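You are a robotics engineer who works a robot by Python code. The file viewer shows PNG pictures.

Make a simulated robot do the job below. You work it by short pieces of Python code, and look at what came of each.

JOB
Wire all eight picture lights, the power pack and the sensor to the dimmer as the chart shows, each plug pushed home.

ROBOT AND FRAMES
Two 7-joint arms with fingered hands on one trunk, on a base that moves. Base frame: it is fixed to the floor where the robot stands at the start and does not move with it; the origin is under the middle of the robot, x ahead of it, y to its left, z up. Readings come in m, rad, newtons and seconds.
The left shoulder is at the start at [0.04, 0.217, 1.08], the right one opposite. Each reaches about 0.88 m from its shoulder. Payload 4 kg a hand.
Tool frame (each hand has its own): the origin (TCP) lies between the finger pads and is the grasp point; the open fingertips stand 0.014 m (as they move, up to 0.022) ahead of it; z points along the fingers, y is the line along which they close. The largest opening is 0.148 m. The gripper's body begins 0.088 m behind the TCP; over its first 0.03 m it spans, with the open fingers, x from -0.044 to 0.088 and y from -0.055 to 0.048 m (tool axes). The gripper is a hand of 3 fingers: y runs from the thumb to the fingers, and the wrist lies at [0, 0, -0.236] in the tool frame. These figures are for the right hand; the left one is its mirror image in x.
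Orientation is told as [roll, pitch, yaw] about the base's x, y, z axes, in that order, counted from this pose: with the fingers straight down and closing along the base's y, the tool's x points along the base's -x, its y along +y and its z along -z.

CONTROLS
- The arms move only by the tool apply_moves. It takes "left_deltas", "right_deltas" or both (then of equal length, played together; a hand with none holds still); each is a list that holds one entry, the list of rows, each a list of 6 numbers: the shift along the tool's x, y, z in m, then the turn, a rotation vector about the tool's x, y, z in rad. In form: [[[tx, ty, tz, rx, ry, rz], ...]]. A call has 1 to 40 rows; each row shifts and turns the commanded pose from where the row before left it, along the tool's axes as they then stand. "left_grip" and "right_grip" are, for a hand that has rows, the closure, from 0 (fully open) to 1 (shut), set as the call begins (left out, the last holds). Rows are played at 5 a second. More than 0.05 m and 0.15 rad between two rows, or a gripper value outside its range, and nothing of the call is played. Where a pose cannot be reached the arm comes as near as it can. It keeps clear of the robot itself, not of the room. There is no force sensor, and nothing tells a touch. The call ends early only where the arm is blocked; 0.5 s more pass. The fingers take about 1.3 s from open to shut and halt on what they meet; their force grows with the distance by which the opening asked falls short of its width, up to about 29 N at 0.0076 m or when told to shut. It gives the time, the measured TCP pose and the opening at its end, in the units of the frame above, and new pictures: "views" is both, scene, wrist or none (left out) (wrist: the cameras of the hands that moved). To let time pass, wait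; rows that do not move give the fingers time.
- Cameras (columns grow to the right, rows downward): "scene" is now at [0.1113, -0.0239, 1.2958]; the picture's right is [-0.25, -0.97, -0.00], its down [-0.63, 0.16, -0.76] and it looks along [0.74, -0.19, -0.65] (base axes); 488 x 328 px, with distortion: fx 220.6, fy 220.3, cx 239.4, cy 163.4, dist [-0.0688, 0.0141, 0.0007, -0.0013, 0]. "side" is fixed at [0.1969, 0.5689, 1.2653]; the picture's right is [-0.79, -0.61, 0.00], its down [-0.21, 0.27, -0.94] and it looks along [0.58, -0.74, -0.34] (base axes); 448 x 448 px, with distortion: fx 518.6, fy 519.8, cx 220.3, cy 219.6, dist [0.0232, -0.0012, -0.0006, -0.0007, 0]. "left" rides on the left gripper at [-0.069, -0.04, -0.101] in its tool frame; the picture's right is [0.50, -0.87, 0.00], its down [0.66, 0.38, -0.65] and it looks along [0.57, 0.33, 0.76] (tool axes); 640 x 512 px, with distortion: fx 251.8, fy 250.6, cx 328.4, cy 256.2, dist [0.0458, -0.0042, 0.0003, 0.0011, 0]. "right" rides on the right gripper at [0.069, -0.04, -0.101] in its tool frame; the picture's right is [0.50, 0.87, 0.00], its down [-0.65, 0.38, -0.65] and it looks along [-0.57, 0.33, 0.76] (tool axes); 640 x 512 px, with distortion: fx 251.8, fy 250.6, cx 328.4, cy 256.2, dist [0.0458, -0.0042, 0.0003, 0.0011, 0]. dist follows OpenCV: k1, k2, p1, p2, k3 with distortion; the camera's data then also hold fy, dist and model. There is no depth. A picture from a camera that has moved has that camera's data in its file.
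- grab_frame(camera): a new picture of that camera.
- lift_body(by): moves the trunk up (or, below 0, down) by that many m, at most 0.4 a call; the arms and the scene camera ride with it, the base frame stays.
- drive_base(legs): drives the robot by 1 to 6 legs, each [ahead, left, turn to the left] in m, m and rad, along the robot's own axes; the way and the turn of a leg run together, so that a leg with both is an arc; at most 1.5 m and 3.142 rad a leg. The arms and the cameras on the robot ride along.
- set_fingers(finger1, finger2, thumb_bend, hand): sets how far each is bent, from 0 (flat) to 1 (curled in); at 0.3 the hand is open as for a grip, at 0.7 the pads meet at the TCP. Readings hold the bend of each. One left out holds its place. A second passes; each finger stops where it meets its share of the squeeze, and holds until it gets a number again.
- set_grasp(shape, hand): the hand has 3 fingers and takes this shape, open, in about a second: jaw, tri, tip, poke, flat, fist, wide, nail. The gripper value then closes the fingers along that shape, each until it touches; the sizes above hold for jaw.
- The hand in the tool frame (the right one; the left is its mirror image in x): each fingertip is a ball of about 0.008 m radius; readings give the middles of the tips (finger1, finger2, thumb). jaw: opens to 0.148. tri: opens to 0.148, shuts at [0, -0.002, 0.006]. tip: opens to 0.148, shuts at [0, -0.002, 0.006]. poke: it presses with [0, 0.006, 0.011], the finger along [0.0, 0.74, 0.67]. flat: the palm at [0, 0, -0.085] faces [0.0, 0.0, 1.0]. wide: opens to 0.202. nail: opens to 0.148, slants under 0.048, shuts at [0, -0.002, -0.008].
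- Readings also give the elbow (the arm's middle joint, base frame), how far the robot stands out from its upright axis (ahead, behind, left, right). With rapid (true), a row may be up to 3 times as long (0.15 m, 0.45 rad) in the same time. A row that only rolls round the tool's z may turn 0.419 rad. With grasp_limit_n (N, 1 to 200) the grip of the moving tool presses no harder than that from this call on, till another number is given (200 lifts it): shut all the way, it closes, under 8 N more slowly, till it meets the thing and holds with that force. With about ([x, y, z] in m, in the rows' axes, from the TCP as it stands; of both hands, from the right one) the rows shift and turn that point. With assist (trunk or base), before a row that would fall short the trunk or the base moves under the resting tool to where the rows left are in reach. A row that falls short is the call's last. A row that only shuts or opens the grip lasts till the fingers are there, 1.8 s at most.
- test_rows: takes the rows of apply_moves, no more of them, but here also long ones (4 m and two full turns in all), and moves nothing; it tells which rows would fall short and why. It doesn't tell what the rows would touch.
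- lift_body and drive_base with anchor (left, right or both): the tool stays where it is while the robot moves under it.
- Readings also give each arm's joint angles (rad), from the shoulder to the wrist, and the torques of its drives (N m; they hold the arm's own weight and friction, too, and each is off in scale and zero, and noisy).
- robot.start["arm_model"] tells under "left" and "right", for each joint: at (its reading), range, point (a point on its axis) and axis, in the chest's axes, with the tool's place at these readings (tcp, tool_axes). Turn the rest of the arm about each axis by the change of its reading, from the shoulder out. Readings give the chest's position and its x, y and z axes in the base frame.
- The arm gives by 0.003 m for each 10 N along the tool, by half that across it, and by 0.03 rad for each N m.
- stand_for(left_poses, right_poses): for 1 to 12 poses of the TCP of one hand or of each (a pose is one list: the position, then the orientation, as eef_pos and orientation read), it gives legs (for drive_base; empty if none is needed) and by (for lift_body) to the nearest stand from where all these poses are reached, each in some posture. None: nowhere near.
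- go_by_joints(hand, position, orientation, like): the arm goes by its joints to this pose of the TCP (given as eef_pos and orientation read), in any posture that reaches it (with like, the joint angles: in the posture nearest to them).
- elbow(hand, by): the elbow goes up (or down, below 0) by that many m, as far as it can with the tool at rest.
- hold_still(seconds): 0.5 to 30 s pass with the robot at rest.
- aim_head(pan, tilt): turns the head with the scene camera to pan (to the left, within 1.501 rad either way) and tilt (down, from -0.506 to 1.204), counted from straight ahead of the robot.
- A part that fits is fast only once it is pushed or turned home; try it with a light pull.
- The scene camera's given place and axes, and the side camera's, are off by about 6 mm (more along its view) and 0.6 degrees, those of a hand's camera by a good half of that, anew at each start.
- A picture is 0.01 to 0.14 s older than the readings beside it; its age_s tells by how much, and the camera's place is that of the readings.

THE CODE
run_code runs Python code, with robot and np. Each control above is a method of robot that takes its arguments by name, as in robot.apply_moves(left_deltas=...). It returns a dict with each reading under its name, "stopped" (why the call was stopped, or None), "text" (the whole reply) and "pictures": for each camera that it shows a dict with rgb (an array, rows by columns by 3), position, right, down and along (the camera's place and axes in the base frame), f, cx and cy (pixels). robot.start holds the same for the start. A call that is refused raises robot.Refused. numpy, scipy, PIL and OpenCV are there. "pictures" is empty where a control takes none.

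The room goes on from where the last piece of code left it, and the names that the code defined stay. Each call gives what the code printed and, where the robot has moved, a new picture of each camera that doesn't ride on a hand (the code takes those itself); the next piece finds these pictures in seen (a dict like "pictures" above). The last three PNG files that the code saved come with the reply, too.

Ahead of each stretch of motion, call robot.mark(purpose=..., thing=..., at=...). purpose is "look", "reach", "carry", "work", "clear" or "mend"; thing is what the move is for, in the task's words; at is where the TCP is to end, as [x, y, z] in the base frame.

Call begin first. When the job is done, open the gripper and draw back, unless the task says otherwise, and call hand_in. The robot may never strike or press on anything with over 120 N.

Request:
begin()

```text
The code runs in /workdir/runs/start0.
time_s: 0.0
left_eef_pos: [0.4523, -0.0055, 1.0784]
left_orientation: [0.001, -0.002, 0.0]
left_finger_gap: 0.1479
left_shape: jaw
left_bend: [0.3, 0.3, 0.3]
left_fingertips: [[-0.0708, 0.041, 0.0056], [0.0711, 0.041, 0.0066], [-0.0005, -0.0821, 0.007]]
left_joint angles: [2.098, 0.185, -1.574, 1.471, -1.789, 2.114, -0.976]
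left_joint torques: [15.92, 2.34, 4.2, -3.06, -0.1, 0.08, -0.09]
left_elbow: [0.3532, 0.2507, 1.2638]
right_eef_pos: [0.3689, -0.3725, 1.1461]
right_orientation: [0.001, 0.001, -0.001]
right_finger_gap: 0.1478
right_shape: jaw
right_bend: [0.3, 0.3, 0.3]
right_fingertips: [[0.0704, 0.0409, 0.0056], [-0.0714, 0.0403, 0.0058], [-0.0005, -0.082, 0.0058]]
right_joint angles: [-0.058, 2.559, 0.159, 1.723, -1.138, 1.775, 1.236]
right_joint torques: [7.57, 8.49, 3.94, -4.46, -0.02, 0.09, -0.03]
right_elbow: [0.0876, -0.4145, 1.3851]
trunk travel left (down, up): [-0.25, 0.256]
robot x, y, heading: [0.0016, -0.0022, -0.001]
stands out: [0.547, 0.276, 0.313, 0.488]
chest position: [0.0041, -0.0024, 1.0796]
chest axes: [[1.0, 0.0, -0.0037], [0.0, 1.0, 0.0013], [0.0037, -0.0013, 1.0]]
head pan, tilt: [-0.251, 0.703]
at 0 s; pictures: scene, side
```

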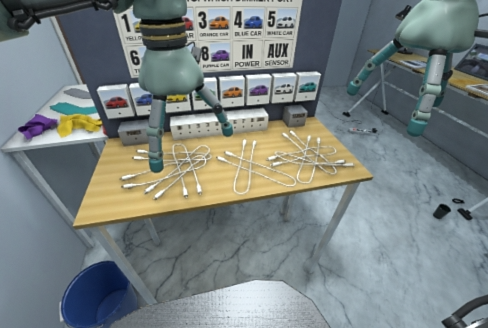

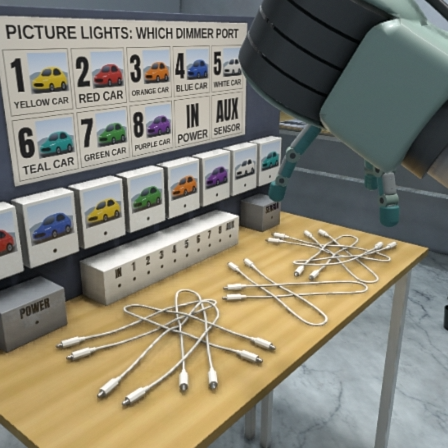

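```python
import cv2, os
from PIL import Image
print(os.getcwd())
print(robot.start.keys())
for k,v in robot.start['pictures'].items():
    print(k,{a:(b if a!='rgb' else b.shape) for a,b in v.items()})
print(robot.start['arm_model'])
def save(name,img,scale=1):
    if scale!=1: img=cv2.resize(img,None,fx=scale,fy=scale,interpolation=cv2.INTER_CUBIC)
    Image.fromarray(img).save(name)
P=robot.start['pictures']
save('a.png',P['side']['rgb'],3)
save('b.png',P['scene']['rgb'],3)
r=robot.grab_frame(camera='left'); print(r.keys()); L0=r['pictures']['left']
r=robot.grab_frame(camera='right'); R0=r['pictures']['right']
save('c.png',np.hstack([L0['rgb'],R0['rgb']]),1.5)
```

```text
/workdir/runs/start0
dict_keys(['stopped', 'text', 'time_s', 'left_eef_pos', 'left_orientation', 'left_finger_gap', 'left_shape', 'left_bend', 'left_fingertips', 'left_joint angles', 'left_joint torques', 'left_elbow', 'right_eef_pos', 'right_orientation', 'right_finger_gap', 'right_shape', 'right_bend', 'right_fingertips', 'right_joint angles', 'right_joint torques', 'right_elbow', 'trunk travel left (down, up)', 'robot x, y, heading', 'stands out', 'chest position', 'chest axes', 'head pan, tilt', 'pictures', 'arm_model'])
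scene {'position': array([ 0.1113, -0.0239,  1.2958]), 'right': array([-2.483e-01, -9.687e-01, -4.000e-04]), 'down': array([-0.6296,  0.1617, -0.7599]), 'along': array([ 0.7362, -0.1884, -0.65  ]), 'f': 220.6, 'cx': 239.4, 'cy': 163.4, 'fy': 220.3, 'dist': array([-0.0688,  0.0141,  0.0007, -0.0013,  0.    ]), 'model': 'radial', 'age_s': 0.023, 'rgb': (328, 488, 3)}
right {'position': array([ 0.2995, -0.4107,  1.2468]), 'right': array([-0.5003,  0.8659,  0.0022]), 'down': array([0.6555, 0.3771, 0.6545]), 'along': array([ 0.5658,  0.3289, -0.7561]), 'f': 251.8, 'cx': 328.4, 'cy': 256.2, 'fy': 250.6, 'dist': array([ 0.0458, -0.0042,  0.0003,  0.0011,  0.    ]), 'model': 'radial', 'age_s': 0.037, 'rgb': (512, 640, 3)}
left {'position': array([ 0.5216, -0.0454,  1.1784]), 'right': array([-0.4992, -0.8665, -0.    ]), 'down': array([-0.6552,  0.3774,  0.6544]), 'along': array([-0.567 ,  0.3267, -0.7561]), 'f': 251.8, 'cx': 328.4, 'cy': 256.2, 'fy': 250.6, 'dist': array([ 0.0458, -0.0042,  0.0003,  0.0011,  0.    ]), 'model': 'radial', 'age_s': 0.026, 'rgb': (512, 640, 3)}
side {'position': array([0.1969, 0.5689, 1.2653]), 'right': array([-0.7896, -0.6136,  0.    ]), 'down': array([-0.2067,  0.2661, -0.9415]), 'along': array([ 0.5777, -0.7435, -0.3369]), 'f': 518.6, 'cx': 220.3, 'cy': 219.6, 'fy': 519.8, 'dist': array([ 0.0232, -0.0012, -0.0006, -0.0007,  0.    ]), 'model': 'radial', 'age_s': 0.047, 'rgb': (448, 448, 3)}
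{'left': {'at': [2.09841, 0.1857, -1.57446, 1.47149, -1.78914, 2.11447, -0.97512], 'range': [[-1.15192, 2.96706], [-0.40143, 2.56563], [-2.56563, 2.56563], [0.03491, 2.51327], [-2.86234, 2.86234], [-2.86234, 2.86234], [-3.00197, 3.00197]], 'point': [[0.036, 0.1479, 0.0008], [0.036, 0.218, 0.0007], [0.1288, 0.2383, 0.0552], [0.3503, 0.2562, 0.1852], [0.3969, 0.1794, 0.2123], [0.443, -0.0019, 0.2389], [0.4434, -0.002, 0.1839]], 'axis': [[0.0, -1.0, 0.0013], [-0.5067, 0.0012, 0.8621], [-0.8473, -0.1853, -0.4977], [0.5061, 0.0024, -0.8625], [-0.2443, 0.9594, -0.1407], [0.4821, 0.7177, 0.5024], [-0.0067, 0.0014, 1.0]], 'slides': [False, False, False, False, False, False, False], 'tcp': [0.4446, -0.0022, 0.0032], 'tool_axes': [[-1.0, -0.0005, -0.0067], [-0.0005, 1.0, -0.0014], [0.0067, -0.0014, -1.0]]}, 'right': {'at': [-0.05707, 2.55865, 0.15917, 1.72212, -1.13865, 1.77535, 1.23604], 'range': [[-1.15192, 2.96706], [-0.40143, 2.56563], [-2.56563, 2.56563], [0.03491, 2.51327], [-2.86234, 2.86234], [-2.86234, 2.86234], [-3.00197, 3.00197]], 'point': [[0.036, -0.145, 0.0012], [0.036, -0.2151, 0.0012], [0.0409, -0.2753, 0.0927], [0.0821, -0.4118, 0.307], [0.1743, -0.4085, 0.3238], [0.358, -0.3681, 0.3065], [0.3584, -0.3682, 0.2515]], 'axis': [[0.0, -1.0, 0.0013], [-0.9986, 0.0001, 0.0534], [0.0446, -0.5493, 0.8344], [-0.1293, 0.825, 0.5501], [0.9726, 0.2137, -0.0919], [0.2875, 0.8174, -0.4992], [0.0063, -0.001, -1.0]], 'slides': [False, False, False, False, False, False, False], 'tcp': [0.3595, -0.3683, 0.0708], 'tool_axes': [[-1.0, -0.0001, -0.0063], [-0.0001, 1.0, -0.001], [0.0063, -0.001, -1.0]]}}
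dict_keys(['stopped', 'text', 'taken', 'pictures'])
at 0 s; pictures: a.png, b.png, c.png
```

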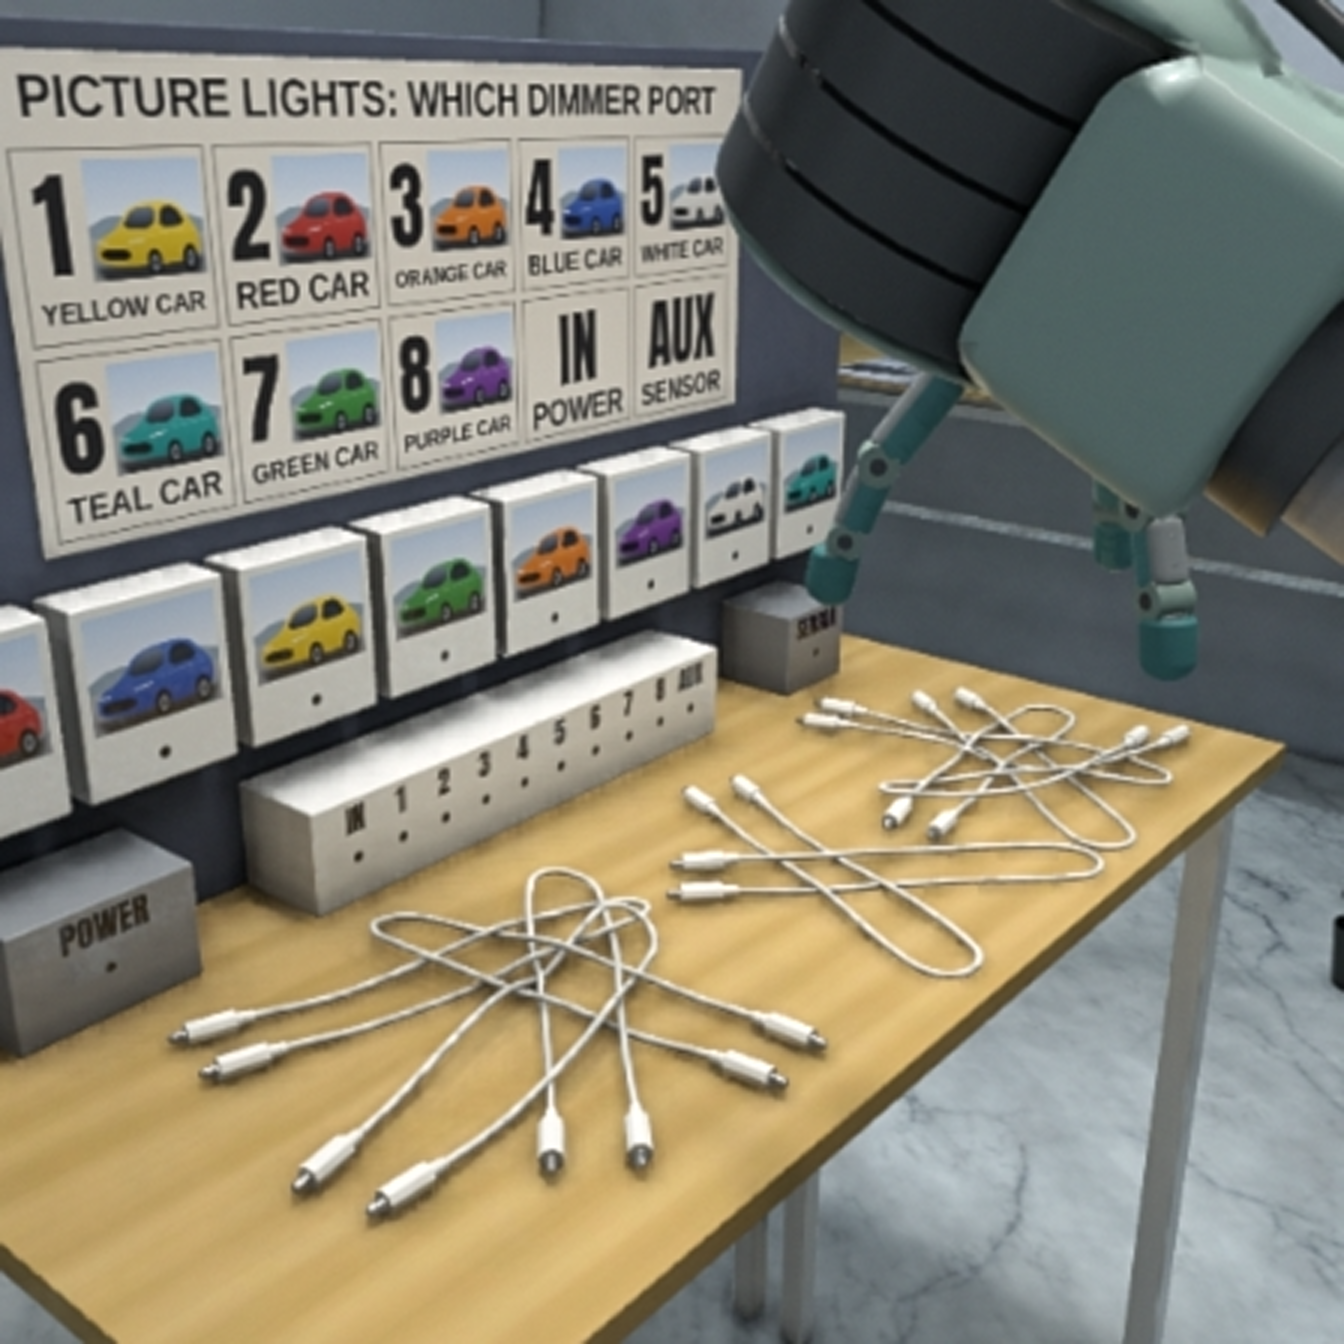

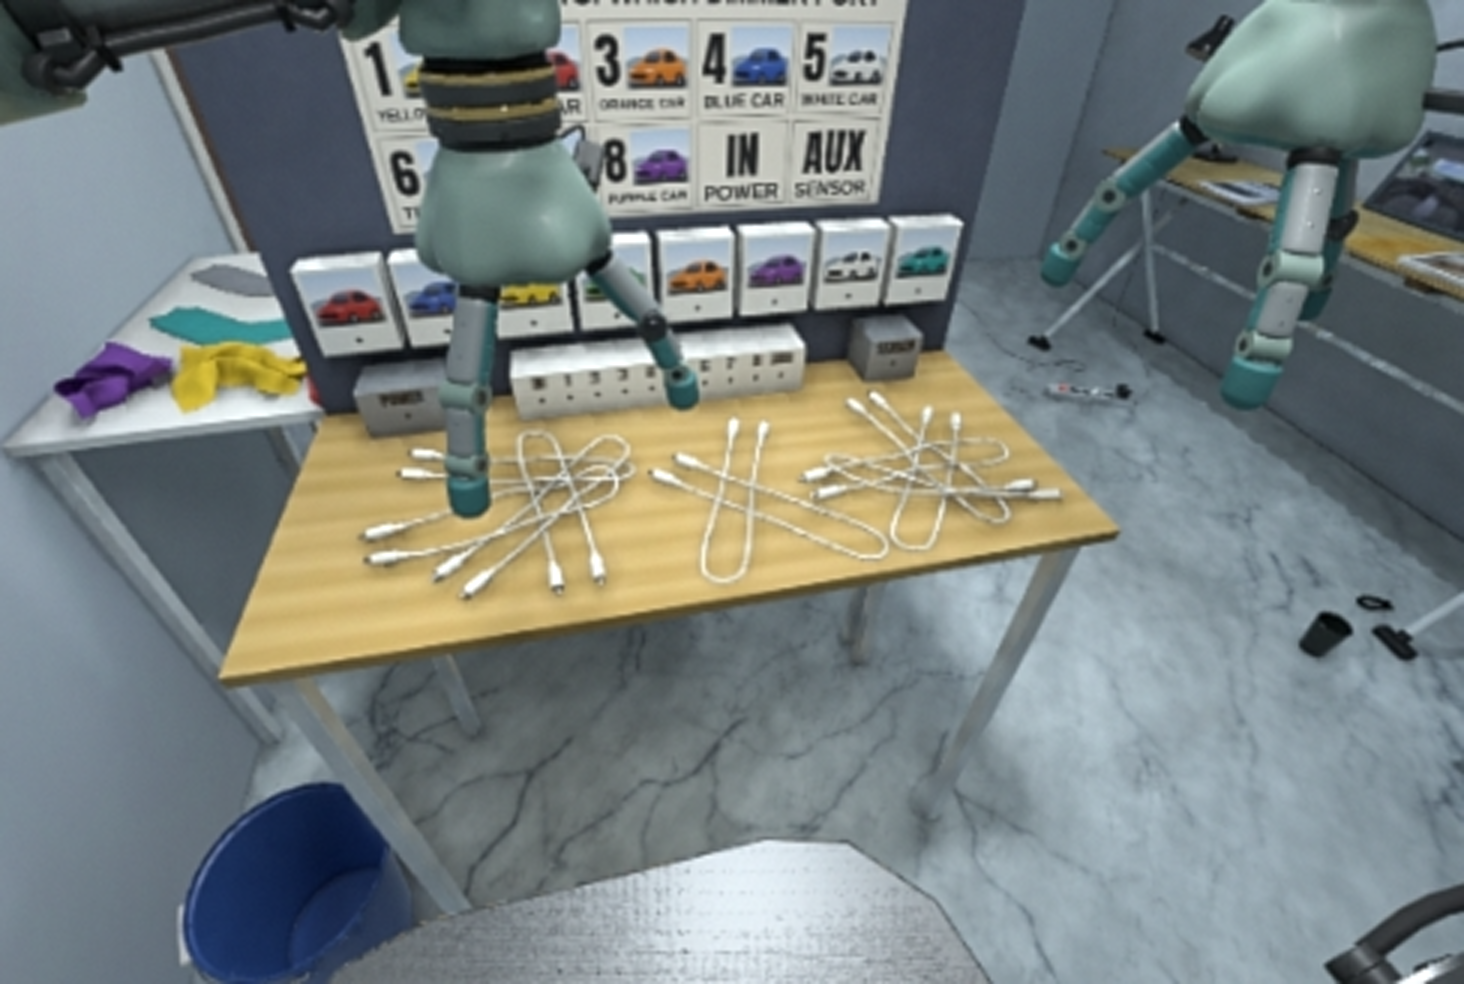

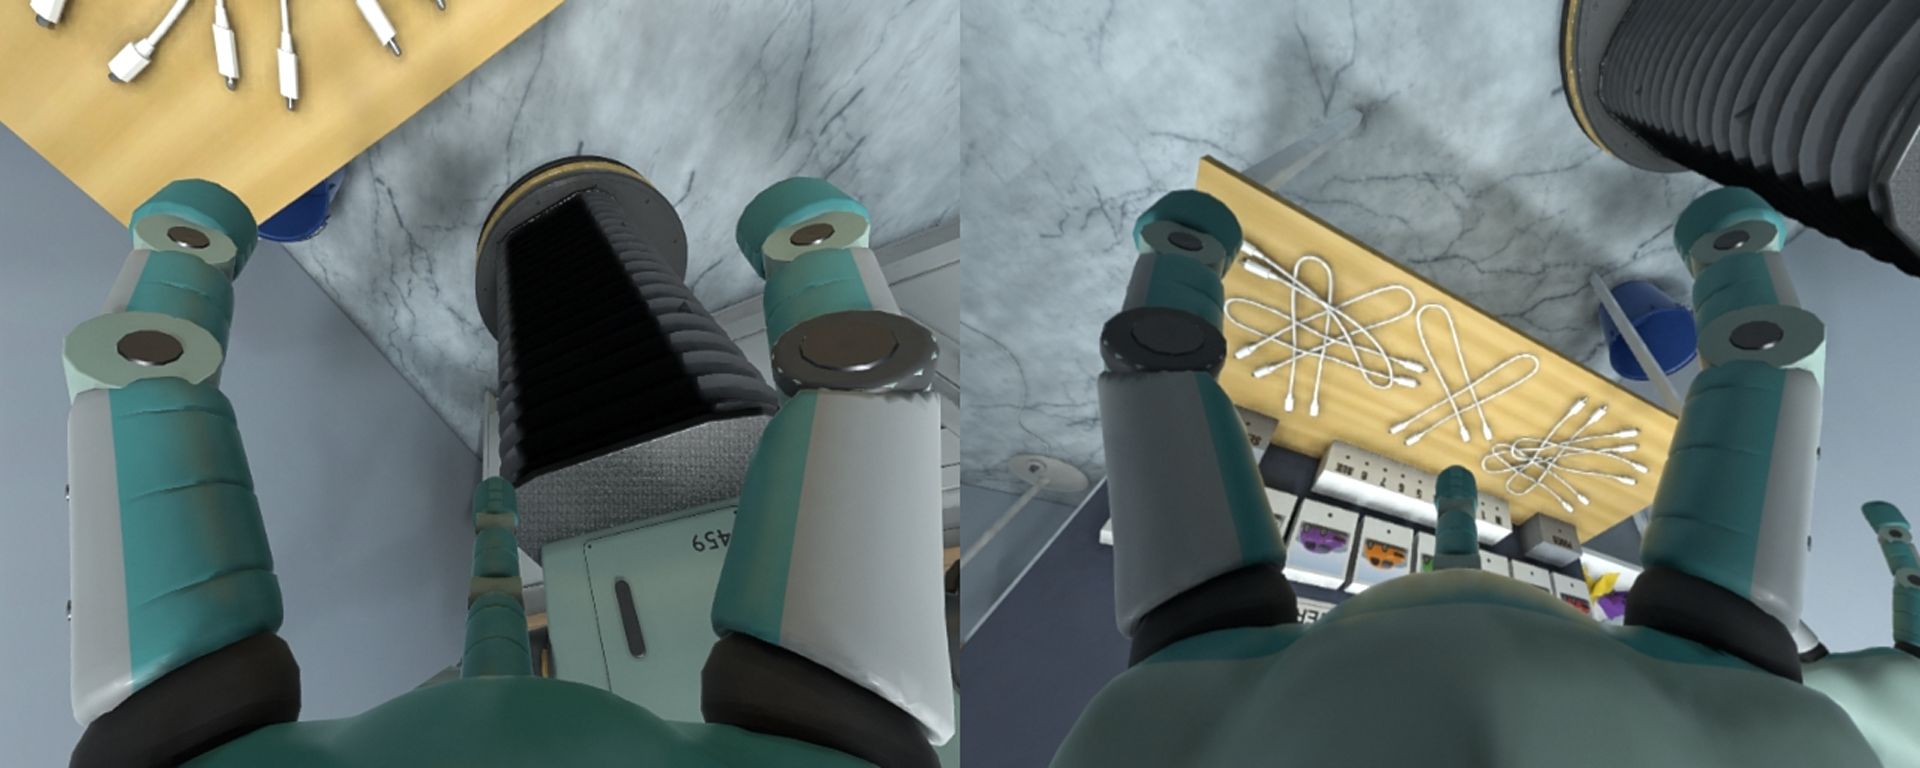

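```python
lib = r'''
import numpy as np, cv2
from PIL import Image
from scipy.spatial.transform import Rotation as Rot
from scipy.optimize import least_squares
np.set_printoptions(precision=4,suppress=True,linewidth=160)
def save(name,img,scale=1):
    if scale!=1: img=cv2.resize(img,None,fx=scale,fy=scale,interpolation=cv2.INTER_CUBIC)
    Image.fromarray(img).save(name)
def camR(c):
    M=np.stack([c['right'],c['down'],c['along']],1)
    u,s,vt=np.linalg.svd(M); return u@vt
def Kof(c): return np.array([[c['f'],0,c['cx']],[0,c.get('fy',c['f']),c['cy']],[0,0,1.]])
def ray(c,uv):
    p=cv2.undistortPointsIter(np.array(uv,float).reshape(-1,1,2),Kof(c),np.array(c['dist'],float),None,None,(cv2.TERM_CRITERIA_COUNT|cv2.TERM_CRITERIA_EPS,50,1e-9)).reshape(-1,2)
    d=np.c_[p,np.ones(len(p))]@camR(c).T
    d/=np.linalg.norm(d,axis=1)[:,None]
    return d[0] if np.ndim(uv)==1 else d
def proj(c,P):
    P=np.array(P,float); Q=(P.reshape(-1,3)-c['position'])@camR(c)
    x=Q[:,0]/Q[:,2]; y=Q[:,1]/Q[:,2]; k1,k2,p1,p2,k3=c['dist']; r2=x*x+y*y
    f=1+k1*r2+k2*r2*r2+k3*r2**3
    xd=x*f+2*p1*x*y+p2*(r2+2*x*x); yd=y*f+p1*(r2+2*y*y)+2*p2*x*y
    o=np.c_[c['f']*xd+c['cx'],c.get('fy',c['f'])*yd+c['cy']]
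    return o[0] if P.ndim==1 else o
def onplane(c,uv,p0,n):
    d=ray(c,uv); n=np.array(n,float); t=((np.array(p0)-c['position'])@n)/(d@n)
    return c['position']+(d*t if d.ndim==1 else d*t[:,None])
def onz(c,uv,z): return onplane(c,uv,[0,0,z],[0,0,1])
def tri(obs):
    A=np.zeros((3,3));b=np.zeros(3)
    for c,uv in obs:
        d=ray(c,uv);M=np.eye(3)-np.outer(d,d);A+=M;b+=M@c['position']
    p=np.linalg.solve(A,b)
    return p,[np.round(proj(c,p)-uv,1) for c,uv in obs]
def crop(img,x0,y0,x1,y1,s,grid=10):
    o=cv2.resize(img[y0:y1,x0:x1],None,fx=s,fy=s,interpolation=cv2.INTER_CUBIC).copy()
    if grid:
        for x in range((x0//grid+1)*grid,x1,grid):
            X=int((x-x0+.5)*s); cv2.line(o,(X,0),(X,8),(255,0,0),1); cv2.putText(o,str(x),(X-12,20),0,.4,(255,0,0),1)
        for y in range((y0//grid+1)*grid,y1,grid):
            Y=int((y-y0+.5)*s); cv2.line(o,(0,Y),(8,Y),(255,0,0),1); cv2.putText(o,str(y),(10,Y+4),0,.4,(255,0,0),1)
    return o
'''
open('lib.py','w').write(lib); exec(lib)
def avg(cam,n=8):
    ps=[robot.grab_frame(camera=cam)['pictures'][cam] for i in range(n)]
    c=dict(ps[0]); c['rgb']=np.clip(np.mean([p['rgb'].astype(float) for p in ps],0)+.5,0,255).astype(np.uint8)
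    print(cam,np.std([p['rgb'].astype(float) for p in ps],0).mean())
    return c
S0=avg('scene');D0=avg('side');R0=avg('right');L0=avg('left')
save('a.png',crop(S0['rgb'],90,60,330,150,7))
save('b.png',crop(D0['rgb'],0,130,290,350,6))
save('c.png',crop(R0['rgb'],170,260,460,420,6))
```

```text
scene 0.7134167147922941
side 0.7045487155824512
right 2.233646268795468
left 3.8666867989689786
at 0 s; pictures: a.png, b.png, c.png
```

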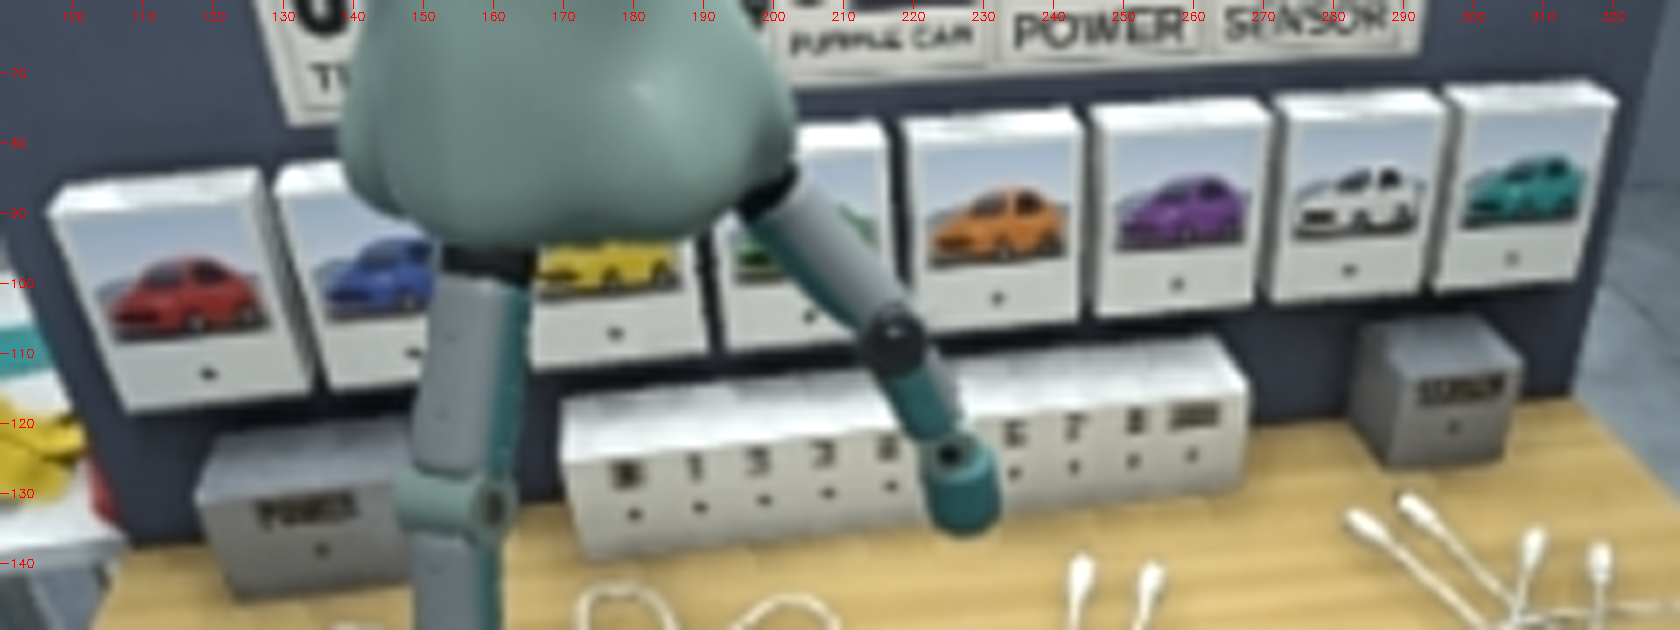

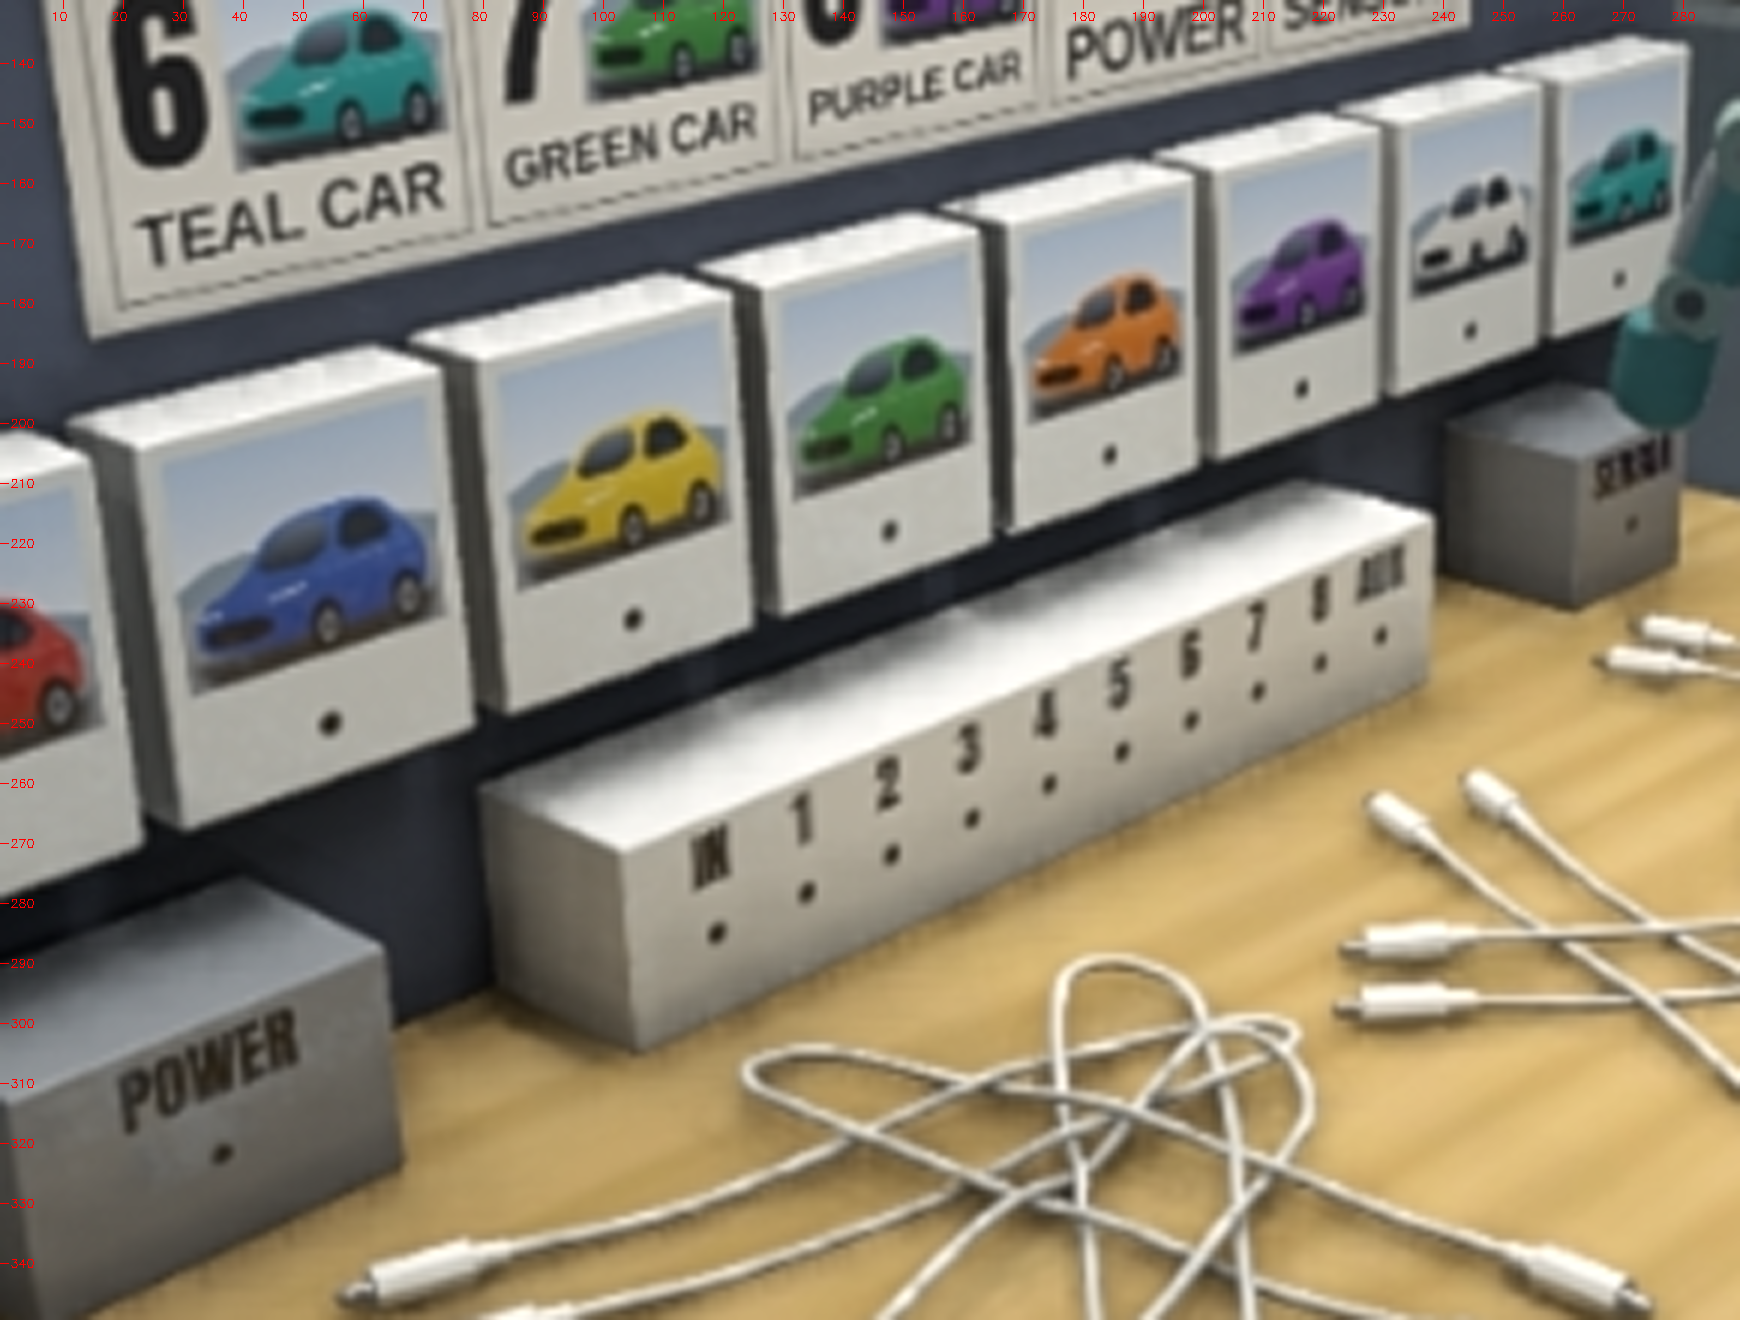

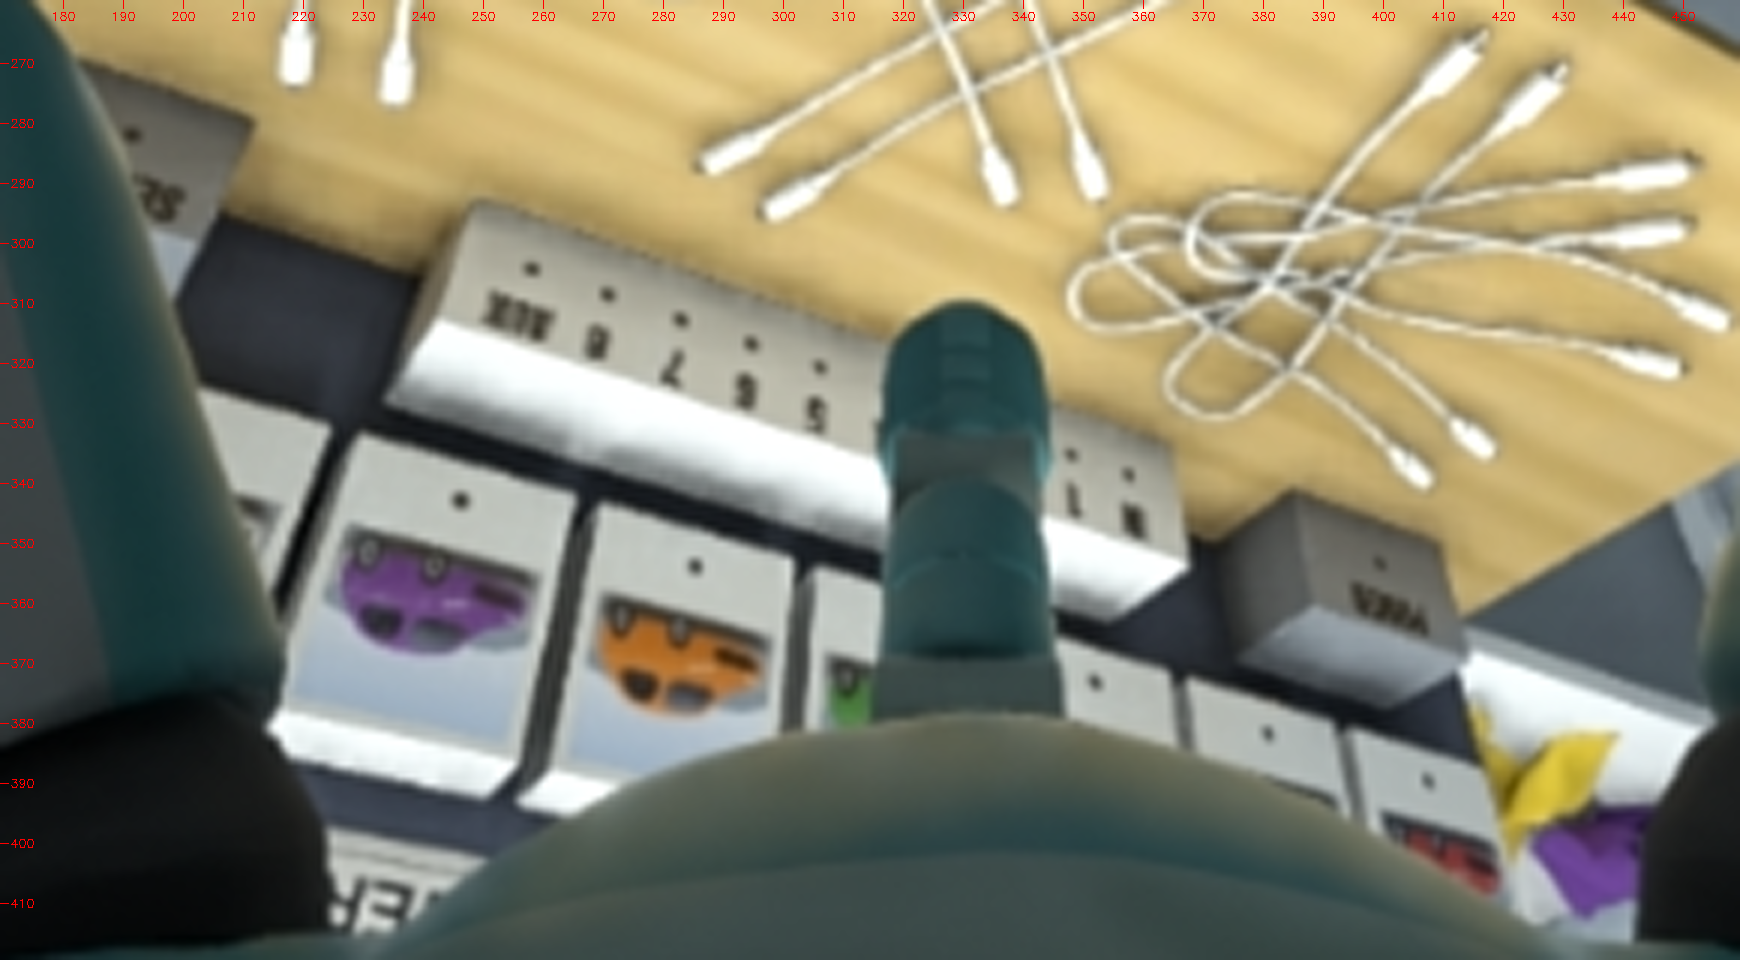

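```python
lib2=r'''
def blob(c,uv,r=3,it=3):
    g=c['rgb'].astype(float).mean(2); u,v=uv
    for i in range(it):
        x0,y0=int(round(u)),int(round(v))
        w=g[y0-r-1:y0+r+2,x0-r-1:x0+r+2]; yy,xx=np.mgrid[y0-r-1:y0+r+2,x0-r-1:x0+r+2]
        d=np.hypot(xx-u,yy-v); ring=(d>r-0.6)&(d<r+0.9)
        bg=np.median(w[ring]); k=np.clip(bg-w-0.12*(bg-w[d<r].min()),0,None)*(d<r)
        u,v=(k*xx).sum()/k.sum(),(k*yy).sum()/k.sum()
    return np.array([u,v])
'''
open('lib.py','a').write(lib2); exec(lib2)
def uc(x0,y0,s,d): return {k:(x0+v[0]/s-.5,y0+v[1]/s-.5) for k,v in d.items()}
oS=uc(90,60,7,dict(red=(208,373),blue=(414,353),yellow=(615,333),green=(810,316),orange=(997,298),purple=(1177,284),white=(1349,270),teal=(1511,258),POWER=(321,550),IN=(635,514),p1=(700,507),p2=(764,500),p3=(828,492),p4=(891,486),p6=(1014,473),p7=(1074,467),p8=(1133,461),AUX=(1191,455),SENSOR=(1453,428)))
oD=uc(0,130,6,dict(blue=(330,723),yellow=(632,619),green=(889,530),orange=(1109,454),purple=(1301,388),white=(1469,330),teal=(1619,278),POWER=(222,1153),IN=(716,932),p1=(806,892),p2=(891,854),p3=(971,818),p4=(1048,784),p5=(1121,751),p6=(1191,720),p7=(1257,691),p8=(1320,662),AUX=(1381,635),SENSOR=(1631,523)))
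oR=uc(170,260,6,dict(red=(1427,780),blue=(1268,733),yellow=(1094,682),orange=(695,566),purple=(460,500),POWER=(1380,562),IN=(1128,473),p1=(1071,455),p5=(820,367),p6=(751,343),p7=(680,319),p8=(607,294),AUX=(531,269),SENSOR=(131,134)))
OBS=[]
for c,o,r in((S0,oS,2),(D0,oD,3),(R0,oR,3)):
    for k in o: o[k]=blob(c,o[k],r)
names=['red','blue','yellow','green','orange','purple','white','teal','POWER','IN']+['p%d'%i for i in range(1,9)]+['AUX','SENSOR']
SK={}
for k in names:
    ob=[(c,o[k]) for c,o in((S0,oS),(D0,oD),(R0,oR)) if k in o]
    p,e=tri(ob); SK[k]=p; print(k,p,e)
save('a.png',crop(S0['rgb'],110,125,370,210,7))
save('b.png',crop(D0['rgb'],40,270,300,420,7))
save('c.png',crop(R0['rgb'],170,150,400,300,7))
```

```text
red [0.898  0.2168 0.9262] [array([0.6, 1.6]), array([0.1, 2.2])]
blue [0.896  0.1118 0.9262] [array([-0. ,  0.8]), array([1.1, 1.7]), array([-0.3,  2.2])]
yellow [0.8925 0.01   0.9264] [array([0.7, 0.7]), array([0.2, 1.7]), array([0.2, 2.4])]
green [ 0.8929 -0.0962  0.9292] [array([0. , 0.4]), array([-0.3, -0.7])]
orange [ 0.8865 -0.1965  0.9255] [array([0.8, 0.3]), array([-0.1,  1.6]), array([0.2, 2.1])]
purple [ 0.8828 -0.2995  0.9251] [array([0.9, 0.1]), array([-0.2,  1.6]), array([0.3, 1.9])]
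white [ 0.8727 -0.3949  0.9298] [array([-0. , -0.4]), array([0.2, 0.7])]
teal [ 0.8677 -0.4951  0.9301] [array([-0. , -0.5]), array([0.3, 0.8])]
POWER [0.8619 0.1813 0.8365] [array([0.8, 1.1]), array([0.5, 1.9]), array([0.1, 2.5])]
IN [0.8576 0.0159 0.8352] [array([0.8, 0.7]), array([0.2, 1.8]), array([0.2, 2.3])]
p1 [ 0.8564 -0.0195  0.8355] [array([0.8, 0.6]), array([0.2, 1.6]), array([0.2, 2.1])]
p2 [ 0.8524 -0.052   0.8404] [array([-0. , -0.1]), array([0. , 0.1])]
p3 [ 0.8513 -0.0872  0.8403] [array([-0. , -0.1]), array([0.1, 0.1])]
p4 [ 0.8495 -0.1222  0.8404] [array([-0. , -0.1]), array([0.1, 0.2])]
p5 [ 0.8515 -0.1635  0.8341] [array([0.9, 1.6]), array([-0.4,  1.4])]
p6 [ 0.8511 -0.1967  0.8347] [array([0.9, 0.2]), array([0. , 1.6]), array([0.3, 1.9])]
p7 [ 0.8497 -0.2319  0.8346] [array([1. , 0.2]), array([-0.1,  1.5]), array([0.4, 1.8])]
p8 [ 0.8488 -0.2671  0.8343] [array([1. , 0.1]), array([-0.1,  1.6]), array([0.4, 1.8])]
AUX [ 0.8477 -0.3025  0.8342] [array([ 1., -0.]), array([-0.1,  1.6]), array([0.5, 1.7])]
SENSOR [ 0.8414 -0.4667  0.8346] [array([ 1. , -0.2]), array([-0.2,  1.3]), array([0.7, 1.4])]
at 0 s; pictures: a.png, b.png, c.png
```

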